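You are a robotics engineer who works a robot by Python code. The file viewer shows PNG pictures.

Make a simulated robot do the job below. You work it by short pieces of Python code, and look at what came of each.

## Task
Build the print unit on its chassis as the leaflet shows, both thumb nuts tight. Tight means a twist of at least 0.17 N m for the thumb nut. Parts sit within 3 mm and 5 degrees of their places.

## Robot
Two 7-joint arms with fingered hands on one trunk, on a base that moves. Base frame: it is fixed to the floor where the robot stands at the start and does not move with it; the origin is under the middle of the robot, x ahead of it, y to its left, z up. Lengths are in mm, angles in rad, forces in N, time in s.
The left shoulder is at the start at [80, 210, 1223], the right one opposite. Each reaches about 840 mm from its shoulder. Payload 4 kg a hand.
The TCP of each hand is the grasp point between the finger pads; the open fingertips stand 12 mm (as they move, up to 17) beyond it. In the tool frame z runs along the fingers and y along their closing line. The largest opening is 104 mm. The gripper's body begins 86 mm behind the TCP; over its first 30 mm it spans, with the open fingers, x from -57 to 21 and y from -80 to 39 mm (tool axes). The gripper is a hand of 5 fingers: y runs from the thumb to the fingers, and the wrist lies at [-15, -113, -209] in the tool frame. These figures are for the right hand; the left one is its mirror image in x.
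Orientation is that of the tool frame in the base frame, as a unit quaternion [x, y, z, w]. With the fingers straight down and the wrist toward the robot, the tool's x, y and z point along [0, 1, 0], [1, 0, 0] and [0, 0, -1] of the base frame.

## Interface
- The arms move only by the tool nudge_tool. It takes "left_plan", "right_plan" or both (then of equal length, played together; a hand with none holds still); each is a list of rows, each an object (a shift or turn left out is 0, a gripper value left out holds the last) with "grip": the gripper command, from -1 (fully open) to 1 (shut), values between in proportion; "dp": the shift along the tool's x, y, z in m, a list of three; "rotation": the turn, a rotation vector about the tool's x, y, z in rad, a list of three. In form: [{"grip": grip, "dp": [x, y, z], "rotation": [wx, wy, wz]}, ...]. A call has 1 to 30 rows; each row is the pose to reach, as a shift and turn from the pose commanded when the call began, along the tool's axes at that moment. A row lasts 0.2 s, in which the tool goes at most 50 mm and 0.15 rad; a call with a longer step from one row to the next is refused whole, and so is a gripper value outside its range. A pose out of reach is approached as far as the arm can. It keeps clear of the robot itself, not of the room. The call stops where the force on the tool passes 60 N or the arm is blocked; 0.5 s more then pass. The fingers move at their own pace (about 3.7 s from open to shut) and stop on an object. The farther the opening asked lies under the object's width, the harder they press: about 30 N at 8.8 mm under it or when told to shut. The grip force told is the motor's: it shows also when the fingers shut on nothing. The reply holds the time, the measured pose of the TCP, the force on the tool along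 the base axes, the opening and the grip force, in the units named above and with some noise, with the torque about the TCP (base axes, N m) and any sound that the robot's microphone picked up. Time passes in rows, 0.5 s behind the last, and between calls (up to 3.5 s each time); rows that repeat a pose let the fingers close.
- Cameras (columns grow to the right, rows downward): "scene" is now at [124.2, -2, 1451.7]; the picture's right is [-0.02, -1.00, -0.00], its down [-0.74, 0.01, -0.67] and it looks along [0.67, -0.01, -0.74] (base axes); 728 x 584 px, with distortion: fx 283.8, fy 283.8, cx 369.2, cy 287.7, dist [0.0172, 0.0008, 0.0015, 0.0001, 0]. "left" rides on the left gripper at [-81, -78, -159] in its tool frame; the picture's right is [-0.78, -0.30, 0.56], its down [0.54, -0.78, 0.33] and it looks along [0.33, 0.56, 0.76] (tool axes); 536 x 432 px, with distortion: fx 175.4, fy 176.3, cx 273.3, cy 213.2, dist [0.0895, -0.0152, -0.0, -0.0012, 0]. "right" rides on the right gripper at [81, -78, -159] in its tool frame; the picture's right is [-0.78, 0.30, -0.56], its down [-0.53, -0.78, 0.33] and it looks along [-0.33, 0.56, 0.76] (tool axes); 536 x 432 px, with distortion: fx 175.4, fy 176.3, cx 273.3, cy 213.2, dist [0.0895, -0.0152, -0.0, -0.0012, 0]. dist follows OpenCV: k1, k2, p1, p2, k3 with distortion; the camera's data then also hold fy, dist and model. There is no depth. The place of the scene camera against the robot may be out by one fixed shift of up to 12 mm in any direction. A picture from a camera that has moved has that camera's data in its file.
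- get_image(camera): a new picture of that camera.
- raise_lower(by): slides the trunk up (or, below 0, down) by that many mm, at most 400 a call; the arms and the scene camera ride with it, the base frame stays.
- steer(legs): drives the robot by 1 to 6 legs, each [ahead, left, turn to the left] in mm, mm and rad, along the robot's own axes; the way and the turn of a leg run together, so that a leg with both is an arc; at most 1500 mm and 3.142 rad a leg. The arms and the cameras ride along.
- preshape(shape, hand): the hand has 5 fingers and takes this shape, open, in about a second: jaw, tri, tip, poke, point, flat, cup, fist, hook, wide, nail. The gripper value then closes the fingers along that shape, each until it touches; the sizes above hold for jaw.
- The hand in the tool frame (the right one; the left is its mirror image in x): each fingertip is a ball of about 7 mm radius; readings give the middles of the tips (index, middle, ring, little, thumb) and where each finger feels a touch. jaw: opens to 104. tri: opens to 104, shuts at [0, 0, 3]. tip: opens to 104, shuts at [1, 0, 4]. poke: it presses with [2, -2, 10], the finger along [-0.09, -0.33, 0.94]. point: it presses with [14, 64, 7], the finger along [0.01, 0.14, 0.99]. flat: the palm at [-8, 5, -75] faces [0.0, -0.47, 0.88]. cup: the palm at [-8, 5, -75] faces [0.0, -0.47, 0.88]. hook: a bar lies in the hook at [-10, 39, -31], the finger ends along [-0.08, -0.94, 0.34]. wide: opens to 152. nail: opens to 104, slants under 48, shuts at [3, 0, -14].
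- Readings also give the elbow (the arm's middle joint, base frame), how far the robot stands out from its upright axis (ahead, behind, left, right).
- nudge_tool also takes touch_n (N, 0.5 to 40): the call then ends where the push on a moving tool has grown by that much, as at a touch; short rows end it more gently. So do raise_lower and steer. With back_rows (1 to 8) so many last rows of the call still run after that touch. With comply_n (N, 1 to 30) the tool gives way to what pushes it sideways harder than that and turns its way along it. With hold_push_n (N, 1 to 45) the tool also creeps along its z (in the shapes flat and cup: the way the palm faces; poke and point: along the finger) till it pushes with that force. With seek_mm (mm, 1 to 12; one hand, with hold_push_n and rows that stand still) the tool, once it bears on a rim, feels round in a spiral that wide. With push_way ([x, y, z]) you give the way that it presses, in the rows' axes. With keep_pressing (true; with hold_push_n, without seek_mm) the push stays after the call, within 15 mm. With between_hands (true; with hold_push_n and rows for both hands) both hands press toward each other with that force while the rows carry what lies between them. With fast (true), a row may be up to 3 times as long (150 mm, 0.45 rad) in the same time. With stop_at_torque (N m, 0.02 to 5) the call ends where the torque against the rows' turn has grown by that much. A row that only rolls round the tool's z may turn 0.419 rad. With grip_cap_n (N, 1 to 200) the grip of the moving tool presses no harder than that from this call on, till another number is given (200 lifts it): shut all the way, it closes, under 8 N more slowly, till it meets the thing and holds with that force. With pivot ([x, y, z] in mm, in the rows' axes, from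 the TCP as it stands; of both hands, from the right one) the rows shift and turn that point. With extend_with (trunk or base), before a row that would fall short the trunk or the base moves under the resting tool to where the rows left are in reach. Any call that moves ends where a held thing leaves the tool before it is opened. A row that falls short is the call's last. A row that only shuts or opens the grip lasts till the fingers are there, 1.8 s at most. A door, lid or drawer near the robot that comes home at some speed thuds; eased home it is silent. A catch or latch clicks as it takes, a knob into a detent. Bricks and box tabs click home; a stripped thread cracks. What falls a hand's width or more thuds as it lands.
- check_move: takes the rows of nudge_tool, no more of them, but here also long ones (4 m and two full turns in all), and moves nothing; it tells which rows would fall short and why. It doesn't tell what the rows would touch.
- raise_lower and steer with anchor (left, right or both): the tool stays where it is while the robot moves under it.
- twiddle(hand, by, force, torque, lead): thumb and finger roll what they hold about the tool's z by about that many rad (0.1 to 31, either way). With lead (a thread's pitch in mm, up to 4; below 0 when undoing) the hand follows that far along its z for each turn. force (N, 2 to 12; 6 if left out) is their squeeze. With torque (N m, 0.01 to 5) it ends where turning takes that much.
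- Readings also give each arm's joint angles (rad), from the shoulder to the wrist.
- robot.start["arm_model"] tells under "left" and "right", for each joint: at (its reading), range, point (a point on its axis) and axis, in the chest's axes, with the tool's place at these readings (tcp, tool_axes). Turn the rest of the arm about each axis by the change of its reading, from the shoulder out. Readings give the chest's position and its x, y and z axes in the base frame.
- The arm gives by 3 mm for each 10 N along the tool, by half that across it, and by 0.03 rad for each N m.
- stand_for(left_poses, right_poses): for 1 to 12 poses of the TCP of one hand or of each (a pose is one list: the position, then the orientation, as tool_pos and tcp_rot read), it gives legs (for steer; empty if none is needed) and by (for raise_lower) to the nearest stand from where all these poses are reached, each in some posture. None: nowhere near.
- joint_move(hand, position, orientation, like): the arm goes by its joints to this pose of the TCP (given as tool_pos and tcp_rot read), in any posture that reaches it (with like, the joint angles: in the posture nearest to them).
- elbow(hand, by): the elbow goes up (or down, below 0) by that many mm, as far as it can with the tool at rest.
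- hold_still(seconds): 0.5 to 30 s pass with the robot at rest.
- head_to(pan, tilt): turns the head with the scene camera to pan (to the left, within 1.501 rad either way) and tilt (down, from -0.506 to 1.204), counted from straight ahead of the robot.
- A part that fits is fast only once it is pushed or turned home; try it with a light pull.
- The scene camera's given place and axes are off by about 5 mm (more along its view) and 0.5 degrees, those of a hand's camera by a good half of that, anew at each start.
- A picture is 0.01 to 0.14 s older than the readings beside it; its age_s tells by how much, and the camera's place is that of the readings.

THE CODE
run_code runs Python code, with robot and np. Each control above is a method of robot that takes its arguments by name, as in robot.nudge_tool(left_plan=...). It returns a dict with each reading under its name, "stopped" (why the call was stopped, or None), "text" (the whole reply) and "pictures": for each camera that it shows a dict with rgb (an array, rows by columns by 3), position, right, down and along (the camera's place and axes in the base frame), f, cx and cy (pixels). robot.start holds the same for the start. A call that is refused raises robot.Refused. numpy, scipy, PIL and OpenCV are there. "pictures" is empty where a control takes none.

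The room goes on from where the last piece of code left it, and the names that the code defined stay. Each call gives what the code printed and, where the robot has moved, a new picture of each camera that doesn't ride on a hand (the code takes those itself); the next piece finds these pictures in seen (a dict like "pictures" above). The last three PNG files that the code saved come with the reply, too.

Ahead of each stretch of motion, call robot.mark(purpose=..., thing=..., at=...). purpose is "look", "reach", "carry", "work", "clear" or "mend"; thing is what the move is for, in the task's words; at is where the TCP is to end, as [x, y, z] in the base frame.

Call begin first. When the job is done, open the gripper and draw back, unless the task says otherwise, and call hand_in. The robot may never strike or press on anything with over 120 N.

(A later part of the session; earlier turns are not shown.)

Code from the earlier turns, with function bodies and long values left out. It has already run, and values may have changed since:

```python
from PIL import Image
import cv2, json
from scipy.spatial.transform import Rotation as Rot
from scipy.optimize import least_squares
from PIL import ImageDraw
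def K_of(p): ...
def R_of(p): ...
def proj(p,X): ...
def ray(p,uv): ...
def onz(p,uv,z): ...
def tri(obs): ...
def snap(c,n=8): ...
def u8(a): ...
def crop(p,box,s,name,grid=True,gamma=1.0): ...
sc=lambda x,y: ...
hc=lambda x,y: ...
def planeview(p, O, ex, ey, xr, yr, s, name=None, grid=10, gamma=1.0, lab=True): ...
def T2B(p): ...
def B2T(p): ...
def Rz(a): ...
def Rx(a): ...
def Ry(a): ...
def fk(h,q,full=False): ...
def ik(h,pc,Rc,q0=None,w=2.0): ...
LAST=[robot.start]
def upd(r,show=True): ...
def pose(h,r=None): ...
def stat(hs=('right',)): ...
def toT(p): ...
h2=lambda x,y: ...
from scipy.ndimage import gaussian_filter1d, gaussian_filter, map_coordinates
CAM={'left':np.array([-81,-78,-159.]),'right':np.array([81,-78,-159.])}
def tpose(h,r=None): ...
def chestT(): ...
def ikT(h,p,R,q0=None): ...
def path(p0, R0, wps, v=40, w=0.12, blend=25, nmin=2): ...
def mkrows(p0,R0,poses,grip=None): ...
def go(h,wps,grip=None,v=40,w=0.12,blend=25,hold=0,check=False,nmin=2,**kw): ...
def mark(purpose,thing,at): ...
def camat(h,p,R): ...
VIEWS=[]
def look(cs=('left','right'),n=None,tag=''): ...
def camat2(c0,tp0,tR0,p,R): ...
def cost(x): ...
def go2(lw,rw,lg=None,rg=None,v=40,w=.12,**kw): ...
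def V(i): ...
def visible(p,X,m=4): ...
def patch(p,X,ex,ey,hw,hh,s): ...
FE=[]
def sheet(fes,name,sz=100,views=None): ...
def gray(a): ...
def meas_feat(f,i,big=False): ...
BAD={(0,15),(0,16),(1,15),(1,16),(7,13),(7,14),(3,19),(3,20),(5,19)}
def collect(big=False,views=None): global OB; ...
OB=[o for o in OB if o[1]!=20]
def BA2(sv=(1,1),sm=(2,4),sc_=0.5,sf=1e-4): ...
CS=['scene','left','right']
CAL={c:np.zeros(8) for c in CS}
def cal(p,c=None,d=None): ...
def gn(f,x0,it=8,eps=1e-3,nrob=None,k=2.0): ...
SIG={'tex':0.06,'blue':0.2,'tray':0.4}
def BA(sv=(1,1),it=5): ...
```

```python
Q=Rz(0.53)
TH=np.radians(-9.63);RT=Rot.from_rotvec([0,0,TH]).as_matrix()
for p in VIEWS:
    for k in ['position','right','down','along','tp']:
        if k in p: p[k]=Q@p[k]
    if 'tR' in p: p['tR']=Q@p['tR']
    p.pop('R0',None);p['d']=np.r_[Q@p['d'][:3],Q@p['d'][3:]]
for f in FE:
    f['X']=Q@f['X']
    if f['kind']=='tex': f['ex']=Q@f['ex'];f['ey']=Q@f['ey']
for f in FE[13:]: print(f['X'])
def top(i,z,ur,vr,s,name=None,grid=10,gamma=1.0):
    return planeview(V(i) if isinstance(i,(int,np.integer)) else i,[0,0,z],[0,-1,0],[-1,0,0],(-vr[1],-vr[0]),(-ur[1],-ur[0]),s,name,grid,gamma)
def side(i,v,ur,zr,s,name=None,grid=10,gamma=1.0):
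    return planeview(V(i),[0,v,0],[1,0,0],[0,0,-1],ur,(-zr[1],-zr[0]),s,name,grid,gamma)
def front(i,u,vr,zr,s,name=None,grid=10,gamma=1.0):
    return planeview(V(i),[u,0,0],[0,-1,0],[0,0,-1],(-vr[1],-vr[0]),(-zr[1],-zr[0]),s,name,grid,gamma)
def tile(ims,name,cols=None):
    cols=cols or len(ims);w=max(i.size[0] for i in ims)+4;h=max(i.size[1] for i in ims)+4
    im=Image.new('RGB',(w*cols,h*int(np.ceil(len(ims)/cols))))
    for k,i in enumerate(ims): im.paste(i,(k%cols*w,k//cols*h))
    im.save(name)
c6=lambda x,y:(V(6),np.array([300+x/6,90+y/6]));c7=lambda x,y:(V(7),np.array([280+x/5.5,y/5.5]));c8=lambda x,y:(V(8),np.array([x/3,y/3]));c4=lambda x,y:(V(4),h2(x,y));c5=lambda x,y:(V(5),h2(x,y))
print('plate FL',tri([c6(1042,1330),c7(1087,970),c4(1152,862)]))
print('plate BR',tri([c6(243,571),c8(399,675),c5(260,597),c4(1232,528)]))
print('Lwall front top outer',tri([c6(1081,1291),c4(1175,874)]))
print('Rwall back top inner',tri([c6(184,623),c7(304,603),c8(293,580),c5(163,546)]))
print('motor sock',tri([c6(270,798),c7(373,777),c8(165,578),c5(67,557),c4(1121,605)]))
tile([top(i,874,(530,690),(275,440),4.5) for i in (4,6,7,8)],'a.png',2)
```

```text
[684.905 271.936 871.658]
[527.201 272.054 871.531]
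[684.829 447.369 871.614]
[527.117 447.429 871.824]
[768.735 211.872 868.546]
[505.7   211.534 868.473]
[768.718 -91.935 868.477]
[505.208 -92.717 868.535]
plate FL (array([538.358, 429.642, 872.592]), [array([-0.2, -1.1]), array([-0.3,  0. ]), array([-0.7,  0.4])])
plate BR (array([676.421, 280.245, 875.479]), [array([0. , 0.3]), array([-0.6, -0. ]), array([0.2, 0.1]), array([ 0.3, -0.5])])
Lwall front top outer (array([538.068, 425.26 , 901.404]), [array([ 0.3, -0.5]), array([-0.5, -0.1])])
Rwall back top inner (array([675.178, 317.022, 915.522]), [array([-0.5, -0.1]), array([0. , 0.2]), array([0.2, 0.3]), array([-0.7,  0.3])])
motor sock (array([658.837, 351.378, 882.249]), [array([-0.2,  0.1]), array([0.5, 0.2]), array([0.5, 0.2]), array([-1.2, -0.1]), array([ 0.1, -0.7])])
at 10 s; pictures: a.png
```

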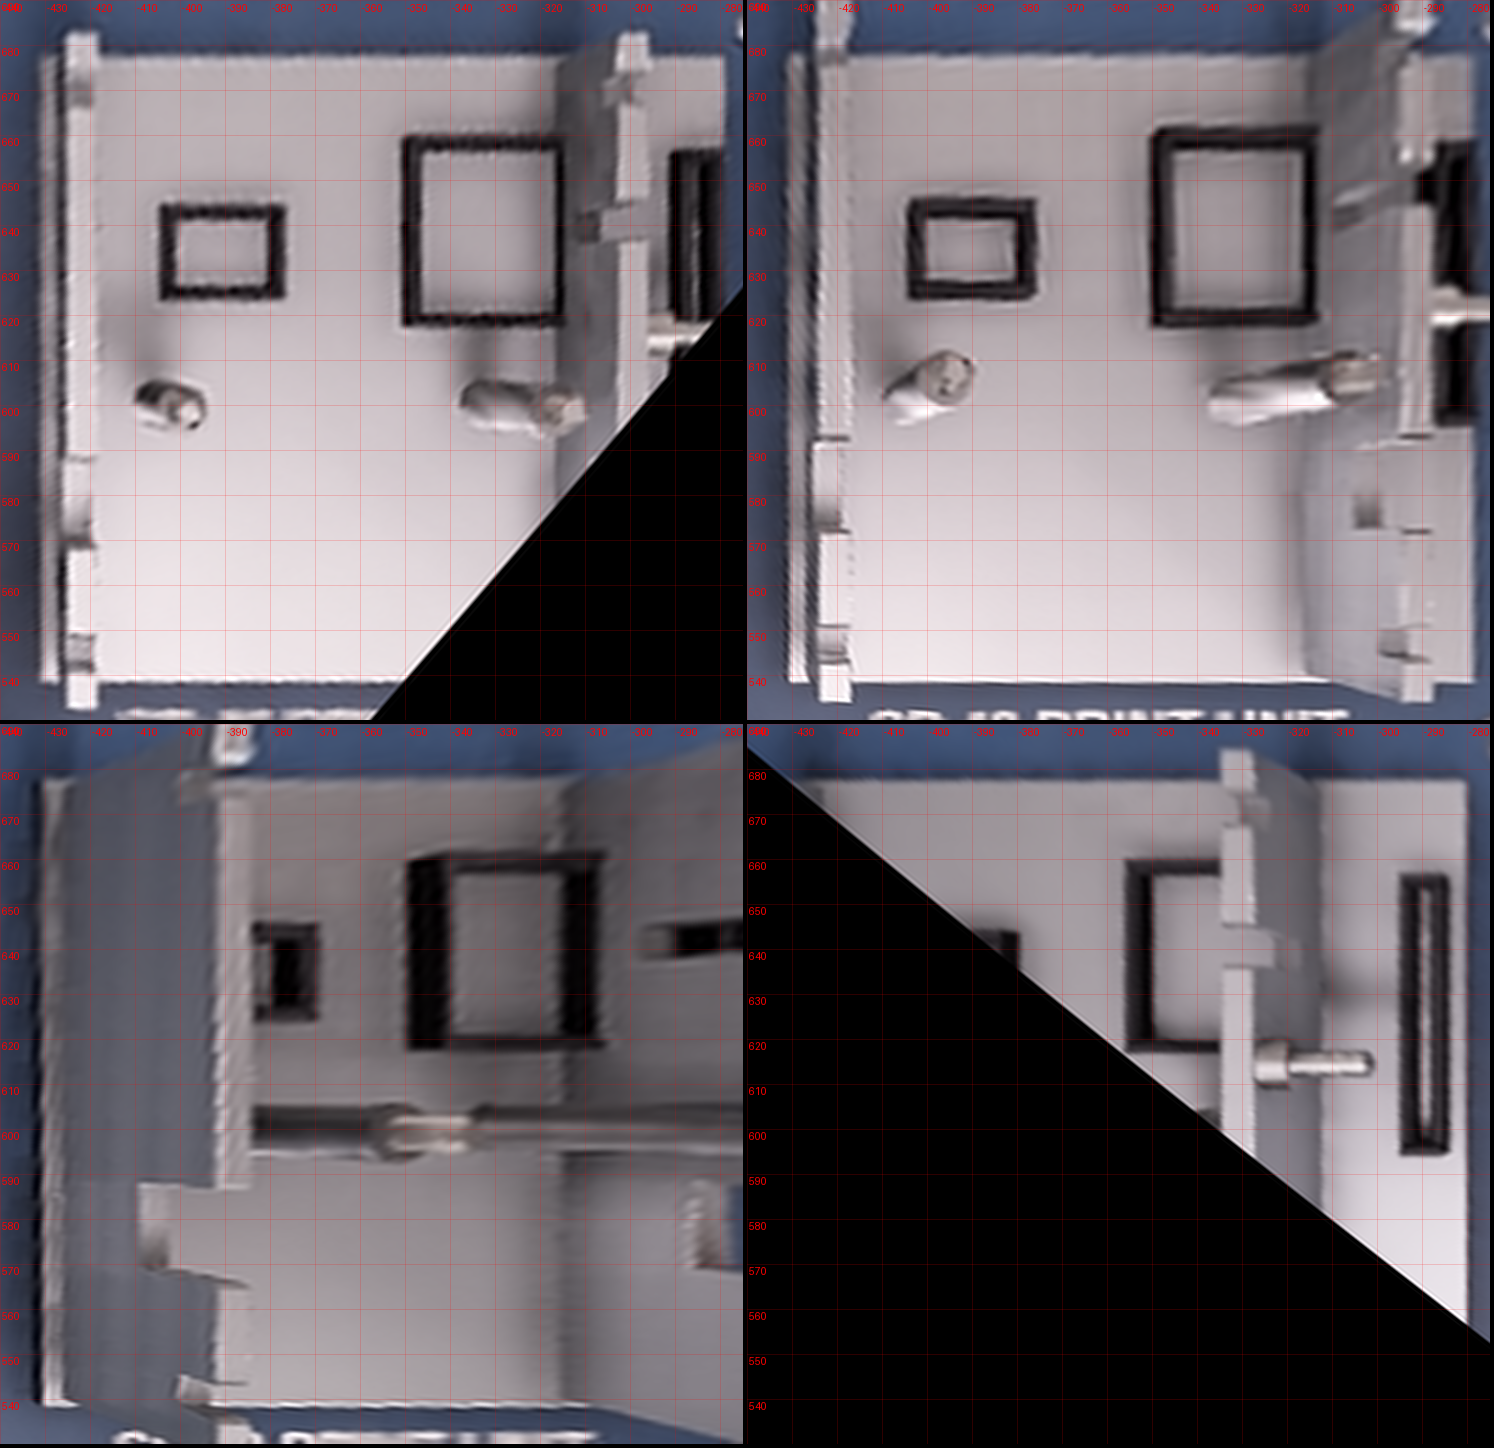

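```python
PSF={'left':0.35,'right':0.75,'scene':0.65}
I3=np.eye(3)
def box(lo,hi,O=np.zeros(3),R=I3,g=None): return ('b',np.array(lo,float),np.array(hi,float),np.asarray(O,float),R,g)
def cyl(c,r,a0,a1,ax=2,O=np.zeros(3),R=I3,nb=12,g=None):
    # axis ax, c = centre in the two other coords
    Pm={2:I3,1:I3[:,[0,2,1]],0:I3[:,[1,2,0]]}[ax]
    return ('c',np.array([c[0],c[1],a0],float),np.array([r,nb,a1],float),np.asarray(O,float),R@Pm,g)
def sph(c,r): return ('s',np.array(c,float),r,np.zeros(3),I3,None)
def cast(o,D,prims):
    tb=np.full(D.shape[1],1e9,np.float32);idb=np.zeros(D.shape[1],int)
    for k,(ty,a,b,O,R,g) in enumerate(prims):
        oo=R.T@(o-O);d=(R.T@D) if R is not I3 else D
        if ty=='b':
            inv=1/(d+1e-12);t1=(a-oo)[:,None]*inv;t2=(b-oo)[:,None]*inv
            tn=np.minimum(t1,t2);t=tn.max(0);hit=t<np.maximum(t1,t2).min(0);fi=np.where(tn[0]==t,0,np.where(tn[1]==t,1,2))
        elif ty=='s':
            oc=oo-a;B=oc@d;A=(d*d).sum(0);ds=B*B-A*(oc@oc-b*b);hit=ds>0;t=(-B-np.sqrt(np.abs(ds)))/A
            P_=oc[:,None]+d*t;fi=(P_[0]>0)+2*(P_[1]>0)+4*(P_[2]>0)
        else:
            ox,oy=oo[:2]-a[:2];A=d[0]**2+d[1]**2+1e-12;B=ox*d[0]+oy*d[1];ds=B*B-A*(ox*ox+oy*oy-b[0]**2);sq=np.sqrt(np.abs(ds))
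            ta=(-B-sq)/A;tb_=(-B+sq)/A;z1=(a[2]-oo[2])/(d[2]+1e-12);z2=(b[2]-oo[2])/(d[2]+1e-12);zn=np.minimum(z1,z2)
            t=np.maximum(ta,zn);hit=(ds>0)&(t<np.minimum(tb_,np.maximum(z1,z2)))
            ang=np.arctan2(oy+d[1]*t,ox+d[0]*t)
            fi=np.where(zn>ta,0,1+((ang/2/np.pi%1)*b[1]).astype(int))
        m=hit&(t<tb)&(t>0);tb[m]=t[m];idb[m]=(1+(k if g is None else g))*40+fi[m]
    return idb,tb
def rays(p,U):
    xd=(U[:,0]-p['cx'])/p['f'];yd=(U[:,1]-p['cy'])/p['fy'];k1,k2,p1,p2,k3=p['dist'];x=xd.copy();y=yd.copy()
    for _ in range(20):
        r2=x*x+y*y;rad=1+k1*r2+k2*r2*r2
        x,y=(xd-2*p1*x*y-p2*(r2+2*x*x))/rad,(yd-p1*(r2+2*y*y)-2*p2*x*y)/rad
    return R_of(p).T@np.stack([x,y,np.ones_like(x)])
def corners(pr):
    ty,a,b,O,R,g=pr
    if ty=='b': L=np.array([[x,y,z] for x in (a[0],b[0]) for y in (a[1],b[1]) for z in (a[2],b[2])])
    elif ty=='s':
        L=np.array([[x,y,z] for x in (-1,0,1) for y in (-1,0,1) for z in (-1,0,1) if x or y or z],float);L=a+b*L/np.linalg.norm(L,axis=1)[:,None]
    else: L=np.array([[a[0]+b[0]*np.cos(t),a[1]+b[0]*np.sin(t),z] for t in np.arange(12)*np.pi/6 for z in (a[2],b[2])])
    return L@R.T+O
class ROI:
    def __init__(s,i,pts,m=3,ss=3,excl=None):
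        p=s.p=V(i);s.i=i;uv=proj(p,pts);uv=uv[uv[:,0]>-9e3];H,W=p['rgb'].shape[:2]
        x0,y0=np.maximum(np.floor(uv.min(0)-m-2),0).astype(int);x1,y1=np.minimum(np.ceil(uv.max(0)+m+3),[W,H]).astype(int)
        s.box=(x0,y0,x1,y1);s.w,s.h=x1-x0,y1-y0;s.ss=ss
        M=np.zeros((s.h,s.w),np.uint8);cv2.fillConvexPoly(M,cv2.convexHull(np.round(uv-[x0,y0]).astype(np.int32)),1)
        M=cv2.dilate(M,cv2.getStructuringElement(cv2.MORPH_ELLIPSE,(2*m+1,2*m+1)))
        s.D=s.grid(ss,True)
        if excl:
            e=(cast(p['position'],s.grid(1),excl)[0]>0).reshape(s.h,s.w);M[e]=0
        s.M=M>0;s.I=np.asarray(p['rgb'],float)[y0:y1,x0:x1]
        yy,xx=np.mgrid[0:s.h,0:s.w];xx=xx/s.w-.5;yy=yy/s.h-.5;s.B=np.stack([xx,yy,xx*xx,yy*yy,xx*yy],-1)
        s.pix=(np.arange(s.h*ss)[:,None]//ss*s.w+np.arange(s.w*ss)[None]//ss).ravel()
    def grid(s,ss,jit=False):
        yy,xx=np.mgrid[0:s.h*ss,0:s.w*ss].astype(float)
        if jit: xx,yy=xx+((yy%ss)+.5)/ss-.5,yy-((xx%ss)+.5)/ss+.5
        return rays(s.p,np.stack([(xx.ravel()+.5)/ss-.5+s.box[0],(yy.ravel()+.5)/ss-.5+s.box[1]],-1))
    def res(s,prims):
        ids=cast(s.p['position'],s.D,prims)[0];u=np.nonzero(np.bincount(ids))[0];lut=np.zeros(u[-1]+1,int);lut[u]=np.arange(len(u))
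        A=np.bincount(s.pix*len(u)+lut[ids],minlength=s.h*s.w*len(u)).reshape(s.h,s.w,len(u))/s.ss**2
        sg=PSF[s.p['cam']];A=gaussian_filter(A,(sg,sg,0),truncate=3)
        big=np.argmax(A[s.M].sum(0))
        A=np.concatenate([A,A[...,big:big+1]*s.B],-1)[s.M];I=s.I[s.M];I=I-I.mean(0)
        c=np.linalg.solve(A.T@A+0.02*np.eye(A.shape[1]),A.T@I)
        return (A@c-I).ravel()
    def show(s,prims,size=360,gamma=0.8):
        k=int(np.clip(size//max(s.w,s.h),3,14));ids=cast(s.p['position'],s.grid(k),prims)[0].reshape(s.h*k,s.w*k)
        cy=[1+(n if pr[5] is None else pr[5]) for n,pr in enumerate(prims) if pr[0]=='c'];sp=[1+n for n,pr in enumerate(prims) if pr[0]=='s']
        ids=np.where(np.isin(ids//40,cy),ids//40*40+(ids%40>0),ids);ids=np.where(np.isin(ids//40,sp),ids//40*40,ids)
        a=255*(np.clip(cv2.resize(s.I,None,fx=k,fy=k,interpolation=cv2.INTER_LANCZOS4),0,255)/255)**gamma
        e=np.zeros(ids.shape,bool);e[1:]|=ids[1:]!=ids[:-1];e[:,1:]|=ids[:,1:]!=ids[:,:-1]
        a[e]=0.35*a[e]+0.65*np.array([0,255,0]);im=Image.fromarray(u8(a));ImageDraw.Draw(im).text((2,2),str(s.i),fill=(255,0,0));return im
def fit(model,P0,free,views,pts=None,m=3,it=7,name='a.png',excl=None,size=360,cols=4,step=0.3,quiet=False):
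    P0=dict(P0);free=free.split() if isinstance(free,str) else free
    if pts is None: pts=np.concatenate([corners(pr) for pr in model(**P0)])
    rois=[ROI(i,pts,m,excl=(excl(i) if callable(excl) else excl)) for i in views]
    def f(x):
        pr=model(**{**P0,**dict(zip(free,x))});return np.concatenate([r.res(pr) for r in rois])
    x=np.array([P0[k] for k in free],float);r=f(x);rho=lambda r:np.log1p((r/25)**2).sum();sd=x*0
    for n in range(it if free else 0):
        J=np.array([(f(x+step*e)-f(x-step*e))/(2*step) for e in np.eye(len(x))]).T
        w=1/(1+(r/25)**2);H=J.T@(J*w[:,None])+30*np.eye(len(x));dx=-np.linalg.solve(H,J.T@(w*r));best=(rho(r),0,r)
        sd=np.sqrt(np.diag(np.linalg.inv(H))*np.mean(r*r)*6)
        for al in (1,2,3.5,.4):
            r2=f(x+al*dx)
            if rho(r2)<best[0]: best=(rho(r2),al,r2)
        x=x+best[1]*dx;r=best[2]
        if np.abs(best[1]*dx).max()<.03: break
    P0.update({k:float(v) for k,v in zip(free,x)})
    if not quiet: print('rms %.1f'%np.sqrt(np.mean(r*r)),' '.join('%s=%.2f(%.2f)'%(k,P0[k],s_) for k,s_ in zip(free,sd)))
    fit.ims=[ro.show(model(**P0),size) for ro in rois]
    if name: tile(fit.ims,name,min(cols,len(rois)))
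    return P0
ZF=874.3
def socket(u,v,a,b,t,h,zf=ZF):
    return [box([u-a/2-t,v-b/2-t,zf],[u-a/2,v+b/2+t,zf+h],g=0),box([u+a/2,v-b/2-t,zf],[u+a/2+t,v+b/2+t,zf+h],g=0),box([u-a/2,v-b/2-t,zf],[u+a/2,v-b/2,zf+h],g=0),box([u-a/2,v+b/2,zf],[u+a/2,v+b/2+t,zf+h],g=0)]
import time;t0=time.time()
WL=box([538,419,870],[676,426,916]);WR=box([538,310.5,870],[676,317.5,916])
SS=fit(socket,dict(u=634,v=390.5,a=15,b=21,t=3,h=6,zf=ZF),'u v a b t h zf',[1,3,4,6,7],excl=[box([538,419,870],[676,426,902])],name=None);ims=fit.ims
print(time.time()-t0)
tile([side(7,425.3,(530,685),(865,920),8),side(7,317,(530,685),(865,925),8)],'b.png',1)
tile([top(6,901.4,(530,685),(405,435),8),top(4,901.4,(530,685),(405,435),8),top(6,915.5,(530,685),(300,330),8),top(8,915.5,(530,685),(280,330),8)],'c.png')
tile(ims,'a.png',3)
```

```text
rms 15.4 u=633.54(0.03) v=391.57(0.03) a=14.93(0.05) b=20.97(0.06) t=2.73(0.04) h=8.54(0.13) zf=875.30(0.10)
1.272143840789795
at 10 s; pictures: b.png, c.png, a.png
```

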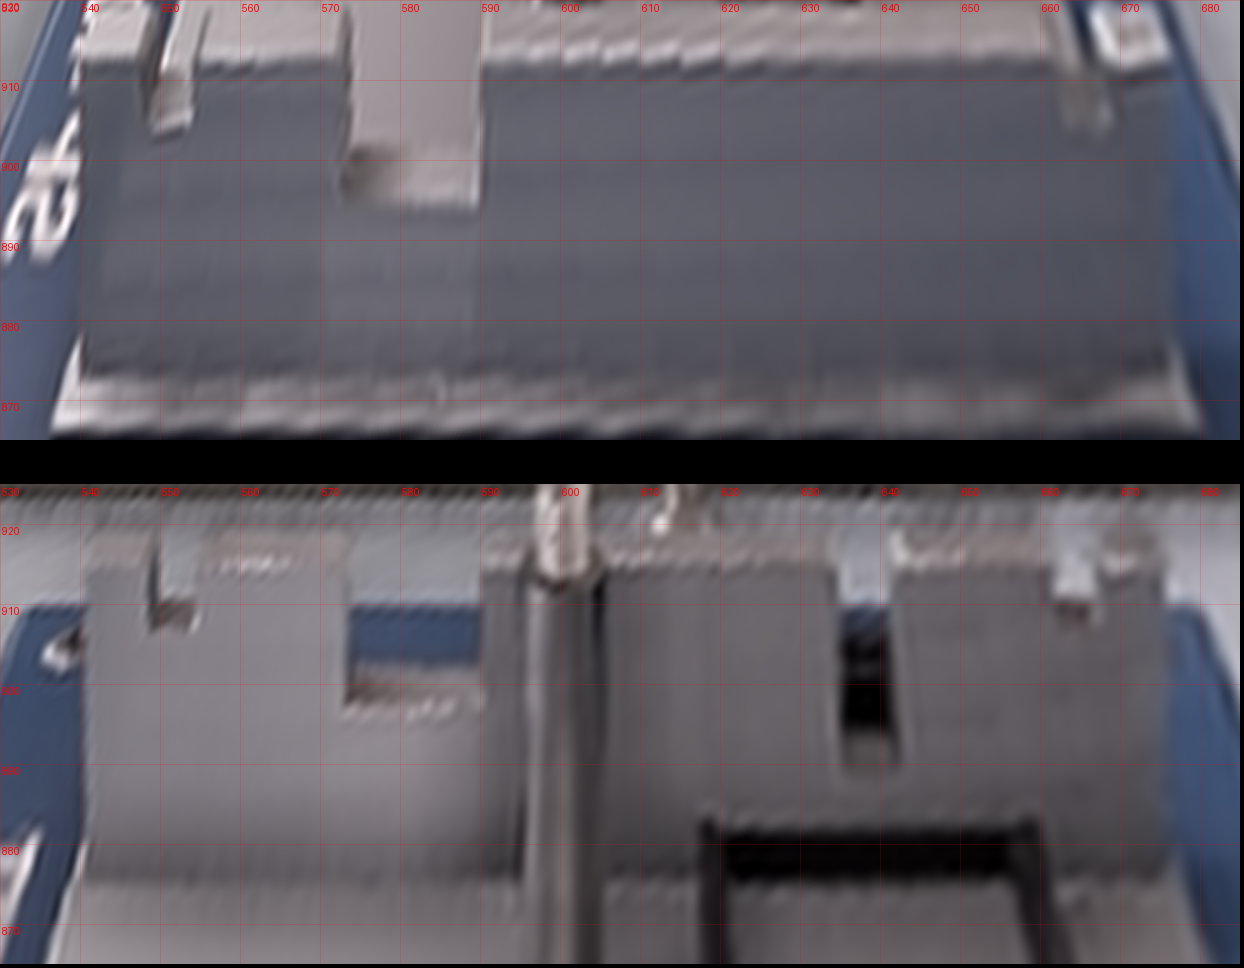

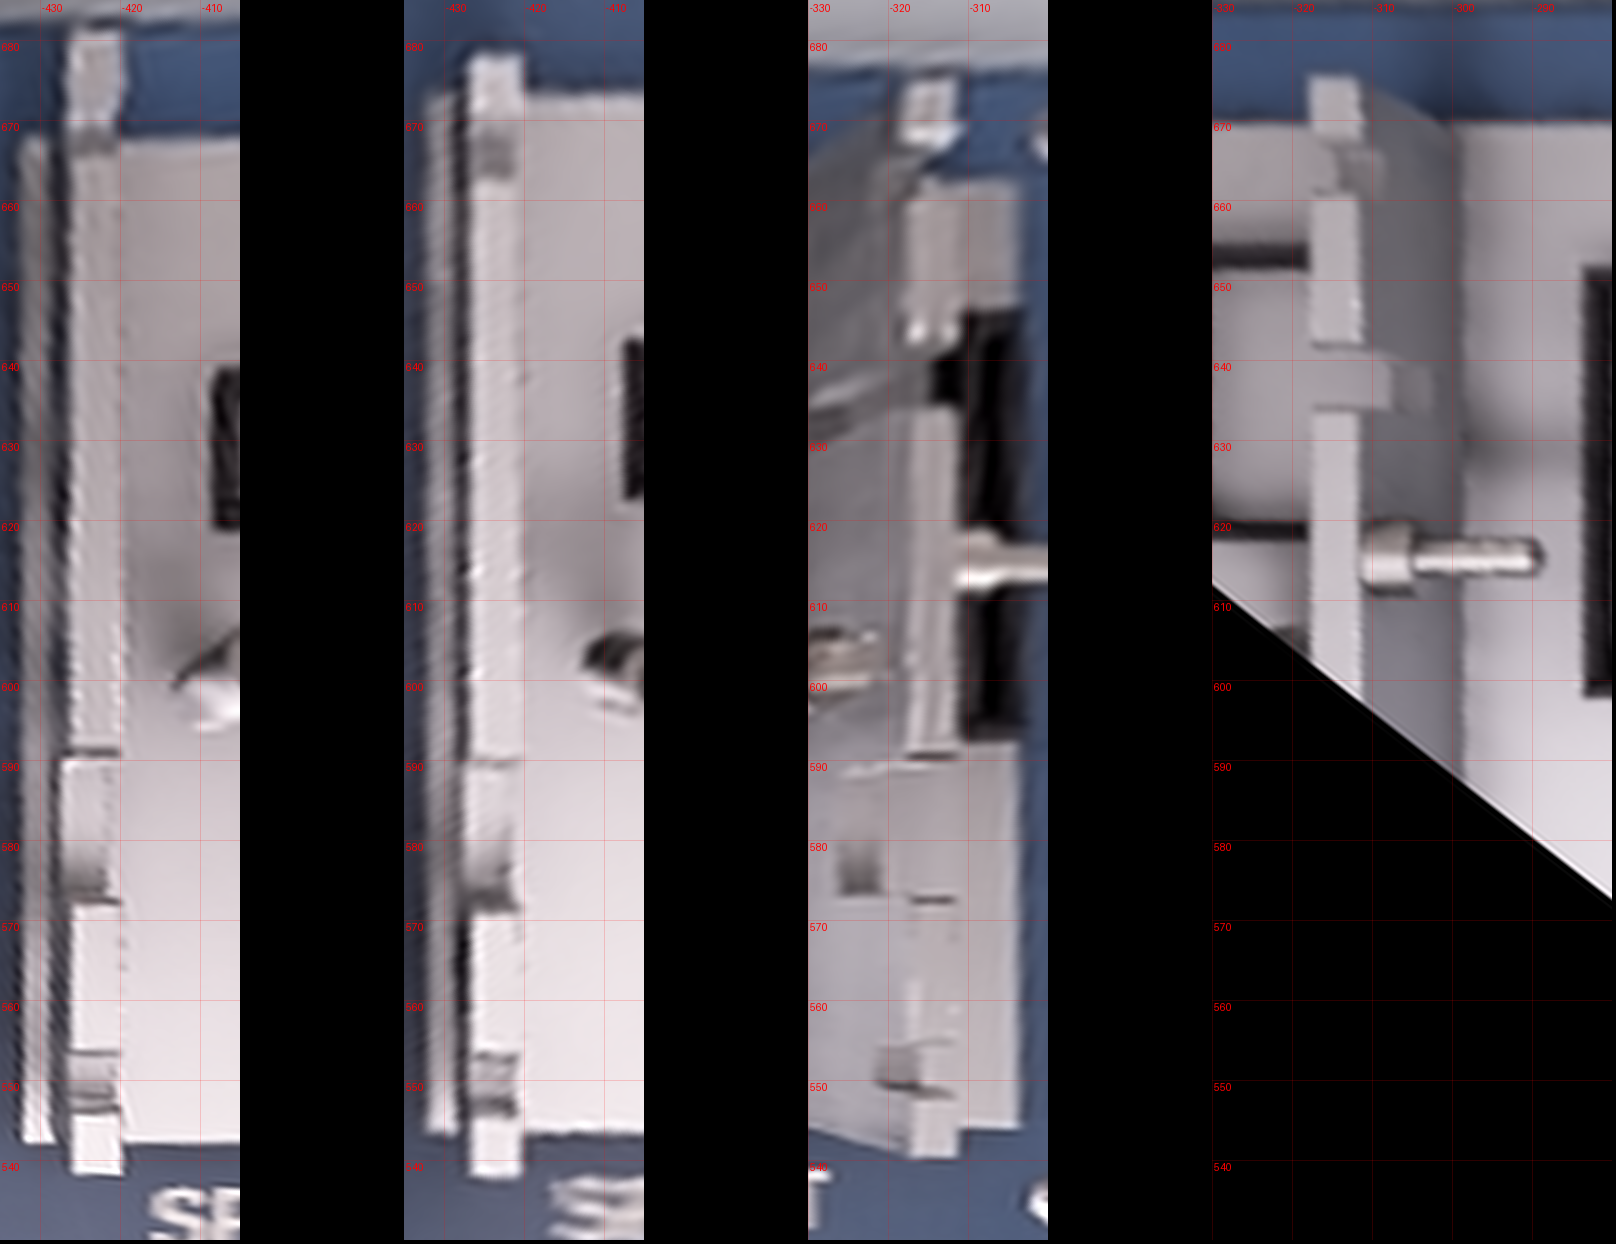

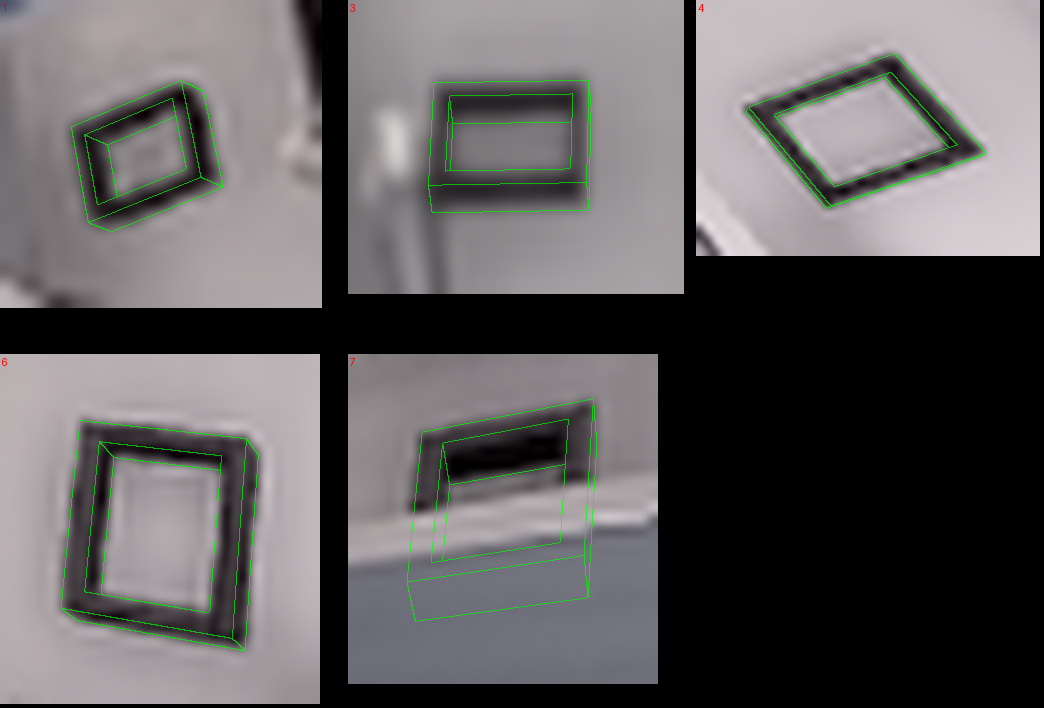

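```python
ZF=875.3
def wall(v0,v1,zt,u0,u1,slots,g):
    out=[];a=u0
    for (c,w,zb) in slots:
        out+=[box([a,v0,ZF],[c-w/2,v1,zt],g=g),box([c-w/2,v0,ZF],[c+w/2,v1,zb],g=g)];a=c+w/2
    return out+[box([a,v0,ZF],[u1,v1,zt],g=g)]
W0=dict(vl=423.6,vr=314.5,t=6.2,zt=914.5,u0=540.2,u1=675.5,uf=551.5,ub=581.6,um=638.3,ur=664,wr=5.6,wb=16.6,wm=6.8,zr=906.5,zb=896,zm=889)
def wallL(vl,vr,t,zt,u0,u1,uf,ub,um,ur,wr,wb,wm,zr,zb,zm): return wall(vl-t/2,vl+t/2,zt,u0,u1,[(uf,wr,zr),(ub,wb,zb),(ur,wr,zr)],50)
def wallR(vl,vr,t,zt,u0,u1,uf,ub,um,ur,wr,wb,wm,zr,zb,zm): return wall(vr-t/2,vr+t/2,zt,u0,u1,[(uf,wr,zr),(ub,wb,zb),(um,wm,zm),(ur,wr,zr)],51)
WL=box([538,419.5,875],[677,428,916]);WR=box([538,310.5,884],[677,318.5,916])
def post(u,v,r,z1,r2,z2): return [cyl([u,v],r,ZF,z1),cyl([u,v],r2,z1,z2)]
SS=fit(socket,SS,'u v a b t h zf',[1,3,4,6,7],excl=[WL],name=None,size=250);ims=fit.ims[:5]
MS=fit(socket,dict(u=638,v=333.5,a=36,b=30,t=2.7,h=7,zf=ZF),'u v a b t h zf',[4,5,6,7,8],excl=lambda i:[WR] if i in(5,8) else None,name=None,size=250);ims+=fit.ims
CSK=fit(socket,dict(u=625.5,v=289.5,a=56,b=4,t=2.7,h=8,zf=ZF),'u v a b t h zf',[0,1,3,5,8],name=None,size=250);ims+=fit.ims
tile(ims,'a.png',5)
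PL=fit(post,dict(u=600.3,v=405,r=5,z1=929,r2=3,z2=941),'u v r z1 r2 z2',[1,3,4,6,7],excl=[WL],name=None,m=2);ims=fit.ims
PR=fit(post,dict(u=600.3,v=333,r=5,z1=929,r2=3,z2=941),'u v r z1 r2 z2',[1,3,4,6,7],name=None,m=2);ims+=fit.ims
tile(ims,'b.png',5)
def pin(u,z,r1,v1,r2,v2): return [cyl([u,z],r1,v1,311.4,ax=1),cyl([u,z],r2,v2,v1,ax=1)]
print(tri([c8(170,760),c5(100,684),c6(473,511),(V(3),(305+958/11,300+345/11))]))
P0=dict(u=615.5,z=910,r1=4.5,v1=305.5,r2=2.5,v2=289)
PIN=fit(lambda **k:pin(**k)+wallR(**W0),P0,'u z r1 v1 r2 v2',[0,1,3,4,5,6,8],pts=np.concatenate([corners(a) for a in pin(**P0)]),name='c.png',m=2,excl=lambda i:socket(**CSK) if i in (3,4,6) else None)
```

```text
rms 9.7 u=633.59(0.02) v=391.55(0.02) a=14.83(0.03) b=20.89(0.04) t=2.84(0.02) h=7.87(0.09) zf=875.51(0.06)
rms 13.2 u=638.21(0.02) v=333.69(0.02) a=35.70(0.04) b=29.79(0.04) t=3.13(0.03) h=6.18(0.08) zf=876.39(0.05)
rms 13.0 u=625.45(0.03) v=288.28(0.03) a=55.72(0.08) b=3.85(0.04) t=2.57(0.04) h=7.58(0.16) zf=874.79(0.12)
rms 15.9 u=600.53(0.04) v=405.57(0.07) r=4.96(0.05) z1=925.85(0.17) r2=2.34(0.06) z2=936.98(0.27)
rms 20.4 u=600.65(0.05) v=333.38(0.10) r=4.95(0.07) z1=926.80(0.21) r2=3.49(0.09) z2=940.57(0.20)
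(array([615.525, 290.911, 910.915]), [array([-0.3,  0.2]), array([0.9, 0.1]), array([ 0.1, -0.2]), array([-0.4, -0.1])])
rms 13.0 u=615.36(0.04) z=910.03(0.12) r1=4.52(0.08) v1=305.77(0.08) r2=2.17(0.06) v2=291.05(0.07)
at 10 s; pictures: a.png, b.png, c.png
```

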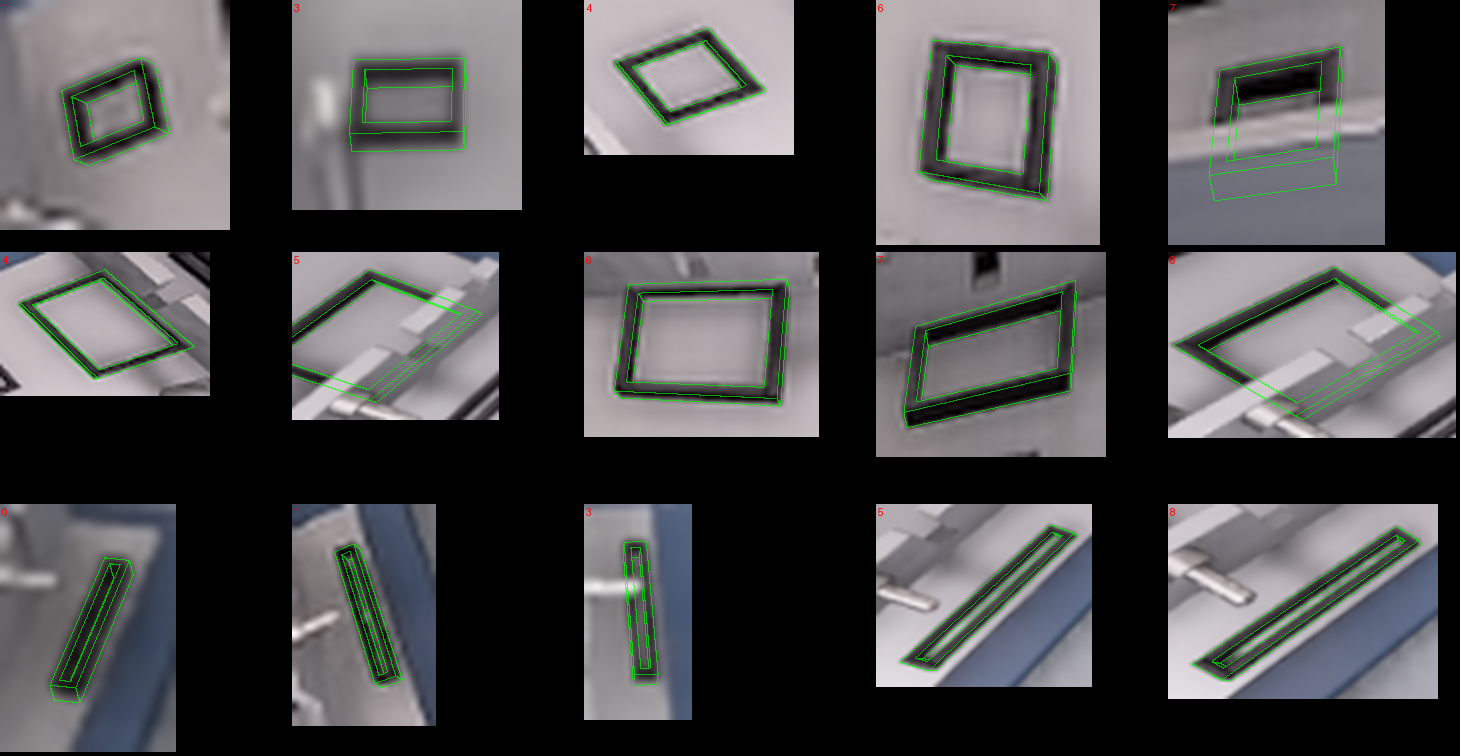

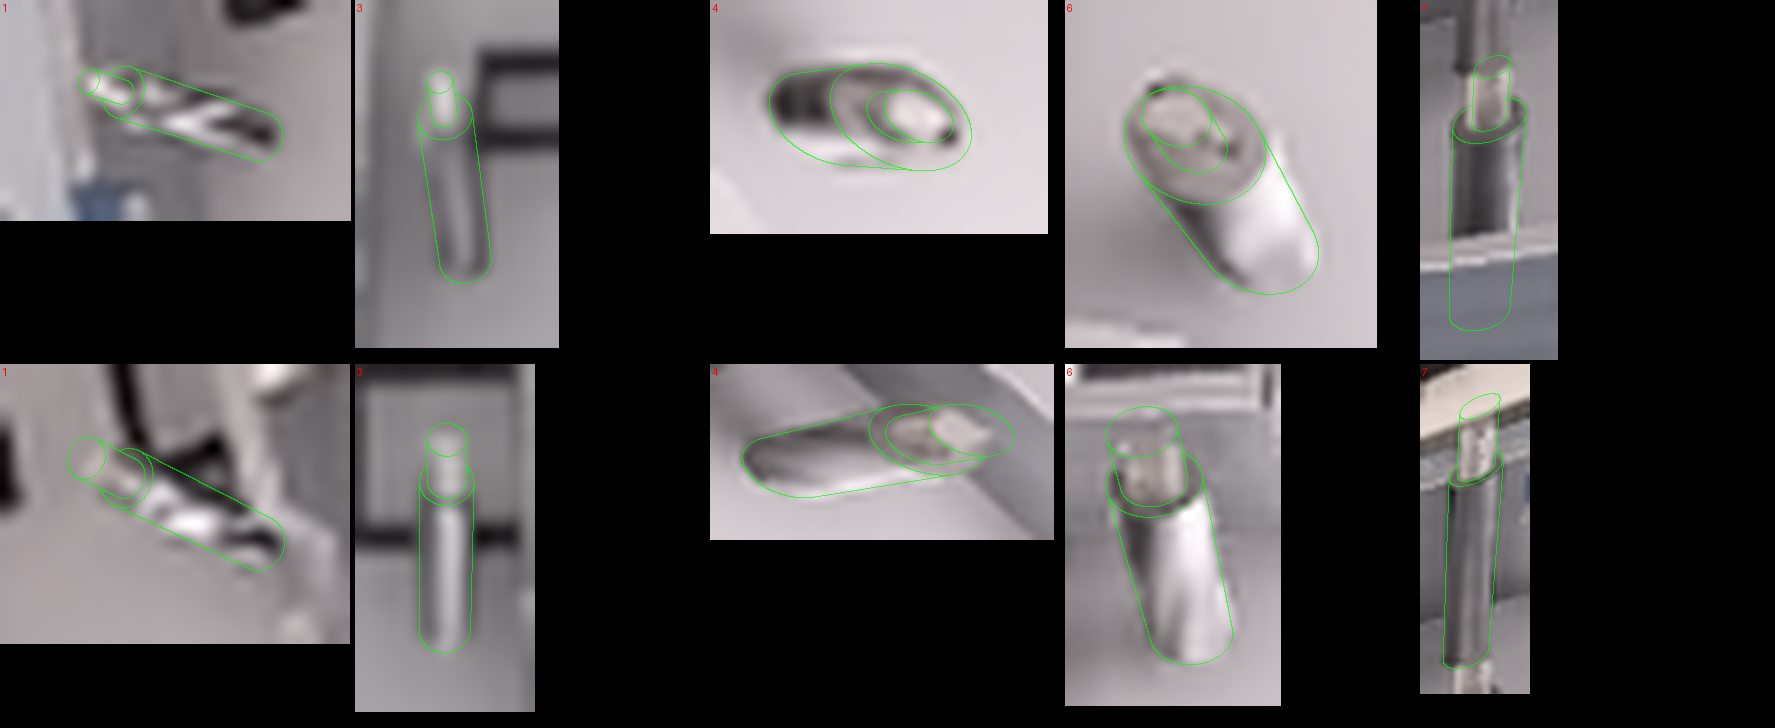

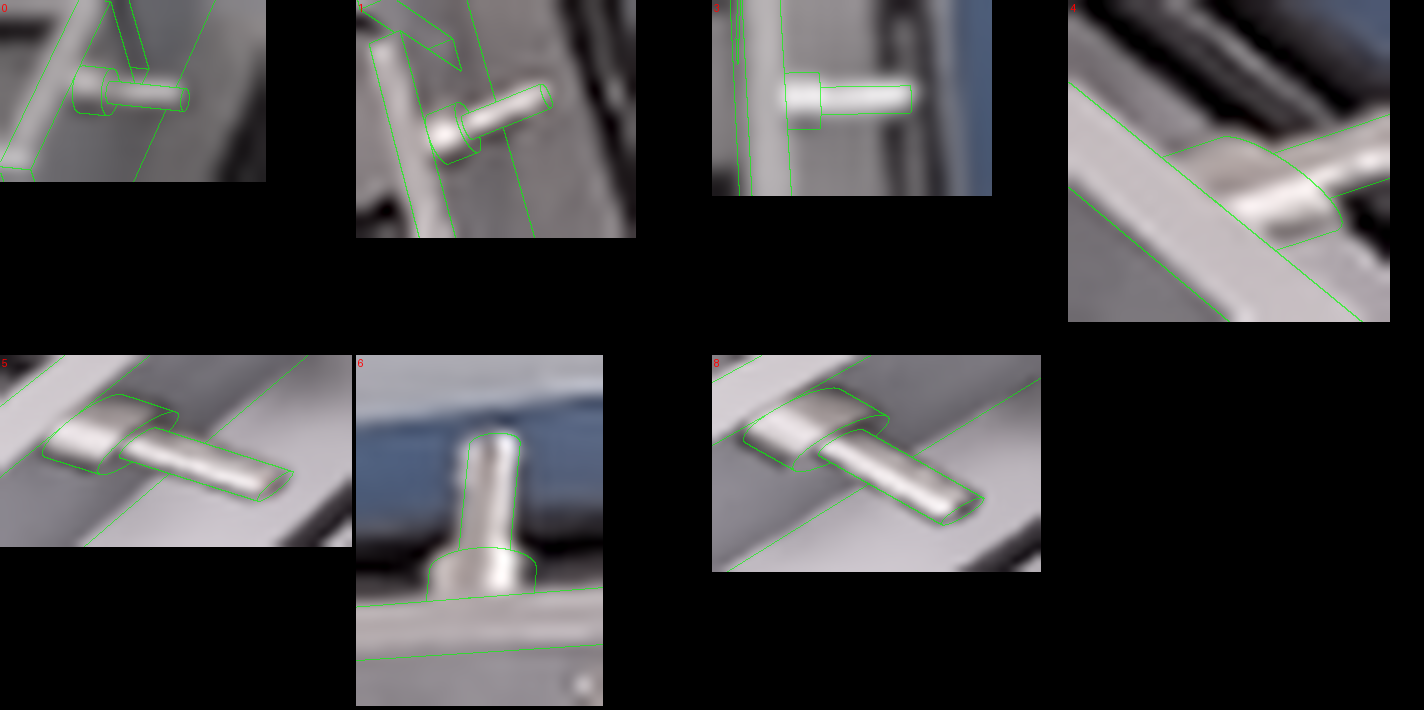

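```python
ZT=868.0
def fr(u,v,z,yaw=0,rx=0,ry=0): return np.array([u,v,z],float),Rx(rx)@Ry(ry)@Rz(yaw)
def motor(u,v,z,yaw,rx=0,ry=0,a=35,L=28,c=14,ps=23,pl=8,pr=6.5):
    O,R=fr(u,v,z,yaw,rx,ry);h=a/2
    return [box([-h,-L/2,-h],[h,-c/2,h],O,R),box([-h,c/2,-h],[h,L/2,h],O,R),box([-h+.2,-c/2,-h+.2],[h-.2,c/2,h-.2],O,R),box([-12,-5.5,h-1],[12,5.5,h],O,R),cyl([0,0],2.5,-ps,-L/2,1,O,R,4),cyl([0,0],pr,-ps-pl,-ps,1,O,R,6)]
MO=fit(motor,dict(u=720,v=146,z=885.5,yaw=37,rx=0,ry=0,a=35,L=28,c=14,ps=23,pl=8,pr=6.5),'u v z yaw a L c ps pl pr',[0,1,2,3,5,6,7,8],it=12,size=300)
tile([top(i,880,(490,780),(-105,220),2.6,grid=20) for i in (1,2,5,8)],'b.png',2)
```

```text
rms 22.2 u=718.84(0.06) v=145.15(0.05) z=885.02(0.07) yaw=36.87(0.09) a=34.73(0.08) L=30.70(0.26) c=14.46(0.10) ps=23.52(0.34) pl=12.04(0.44) pr=6.59(0.24)
at 10 s; pictures: a.png, b.png
```

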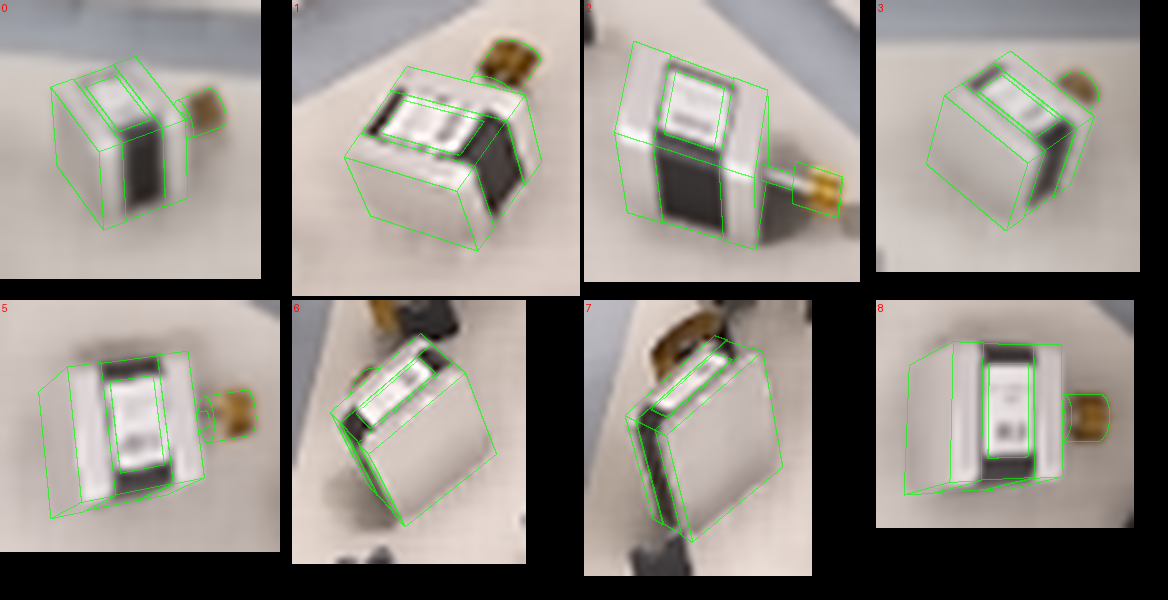

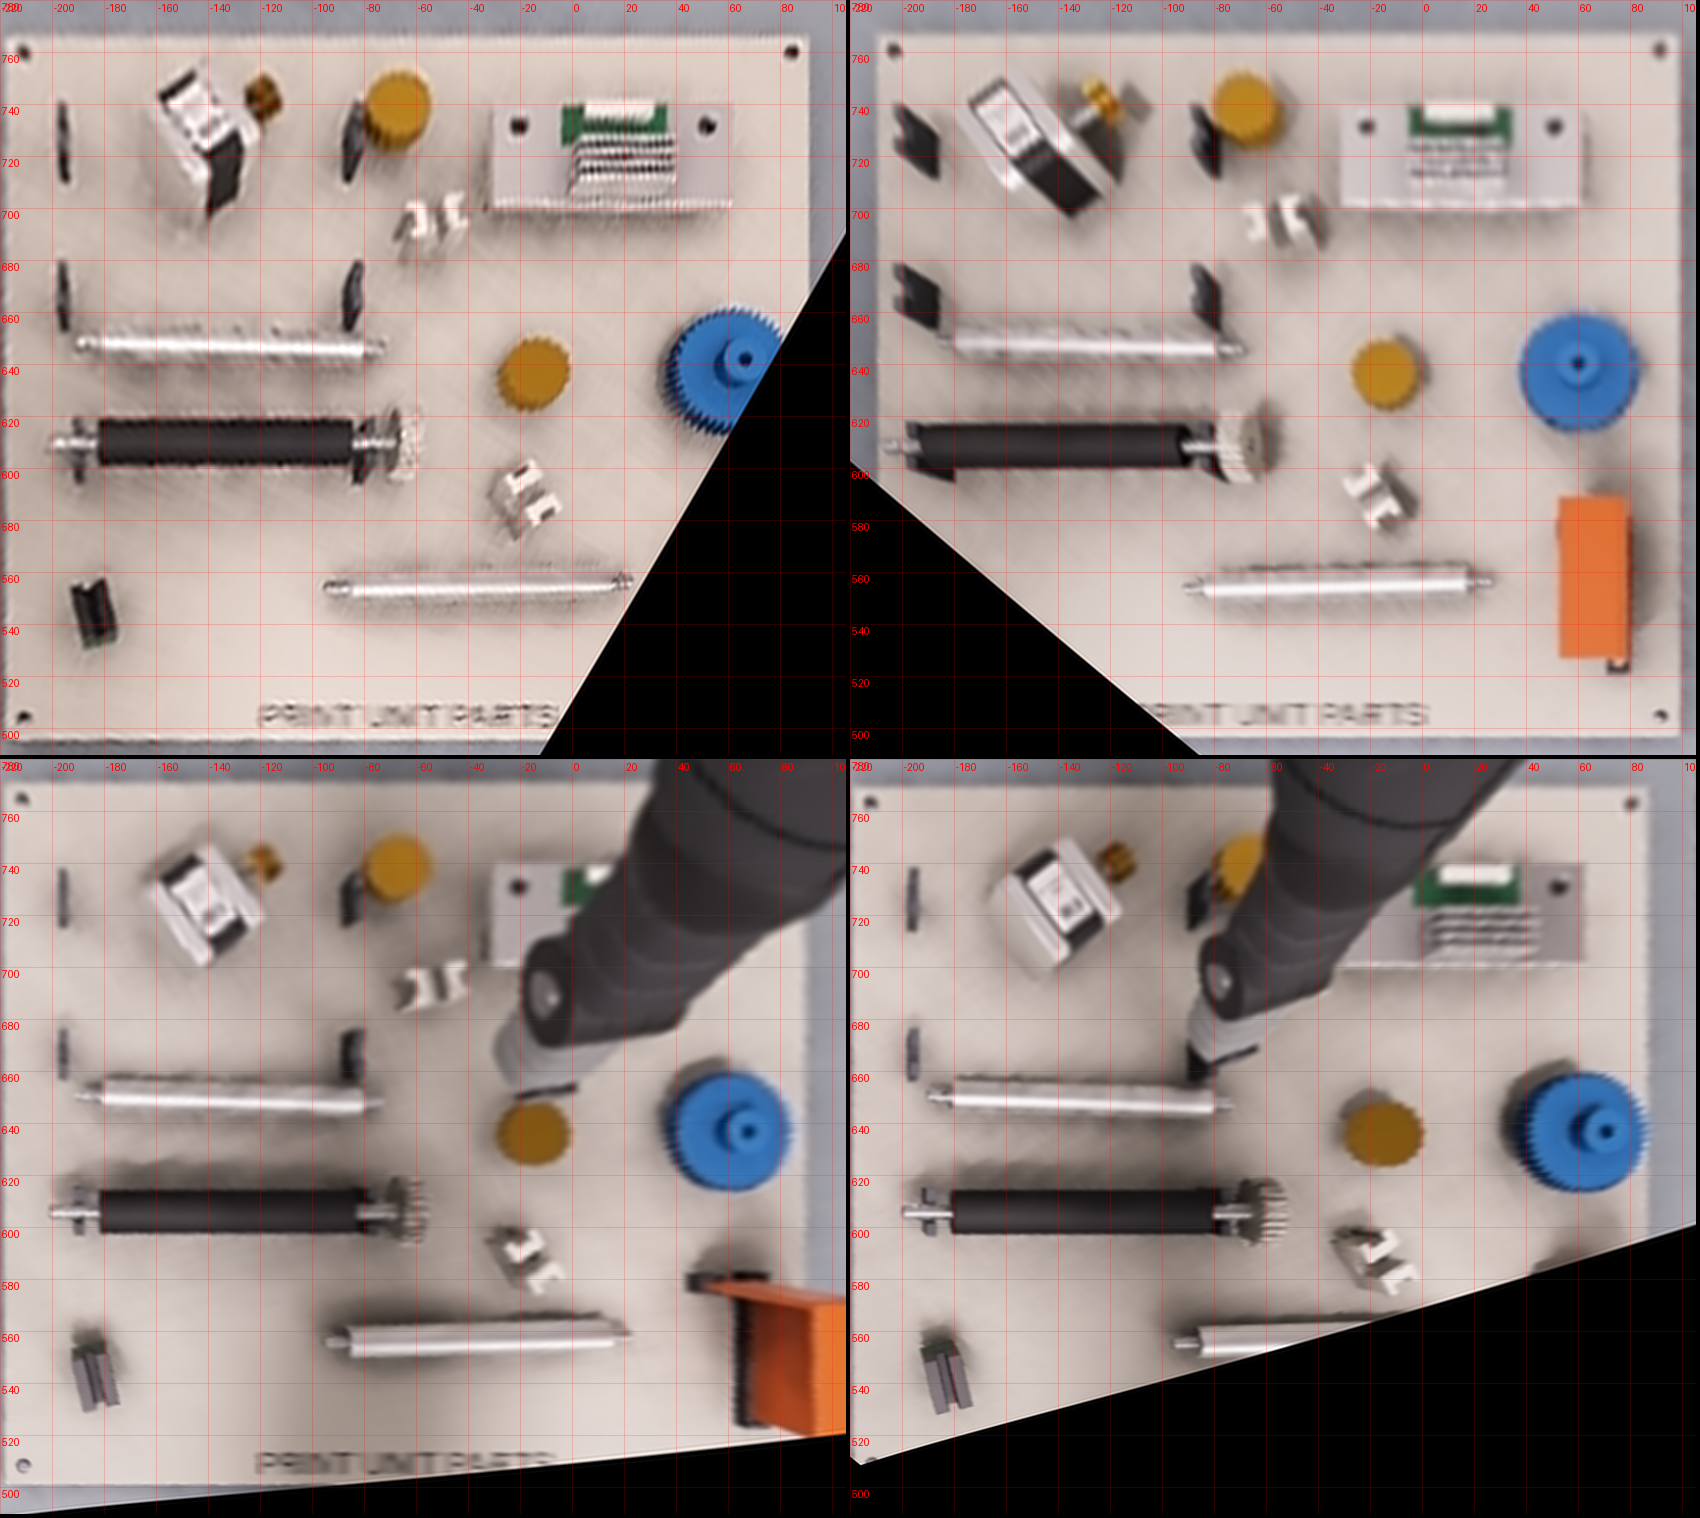

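```python
mark('reach','motor',[719,145,897])
r=upd(robot.preshape(shape='tri',hand='right'));print(r['right_fingertips'])
a,b=look()
def virt(p,X,half,size,up=(0,0,1),grid=0):
    d=np.array(X,float)-p['position'];d/=np.linalg.norm(d);ex=np.cross(d,up);ex/=np.linalg.norm(ex);ey=np.cross(d,ex)
    return planeview(p,X,ex,ey,(-half,half),(-half,half),size/2/half,None,grid,0.7)
tp,tR=tpose('right')
def toolview(i,x=0,s=5):
    p=VIEWS[i];return planeview(V(i),p['tp']+p['tR'][:,0]*x,p['tR'][:,1],p['tR'][:,2],(-80,80),(-100,30),s,None,10,0.6)
tile([toolview(b['id']),toolview(6),crop(b,(225,170,345,330),4.2,None,gamma=.6),crop(VIEWS[6],(200,170,320,330),4.2,None,gamma=.6)],'a.png',2)
```

```text
right T [ 712.1  146.9 1010.7] rot [-0.   0.3 10.4] F [0.4 0.2 0.1] M [-0.02 -0.01 -0.02] w 102.0 g 0.1 stop None t 11.2
[[9.9, 57.5, 3.4], [-9.3, 59.4, 4.2], [-25.4, -7.2, -52.9], [-35.5, -8.2, -57.3], [-0.8, -58.8, 2.7]]
views [(9, 'left'), (10, 'right')]
at 11 s; pictures: scene, a.png
```

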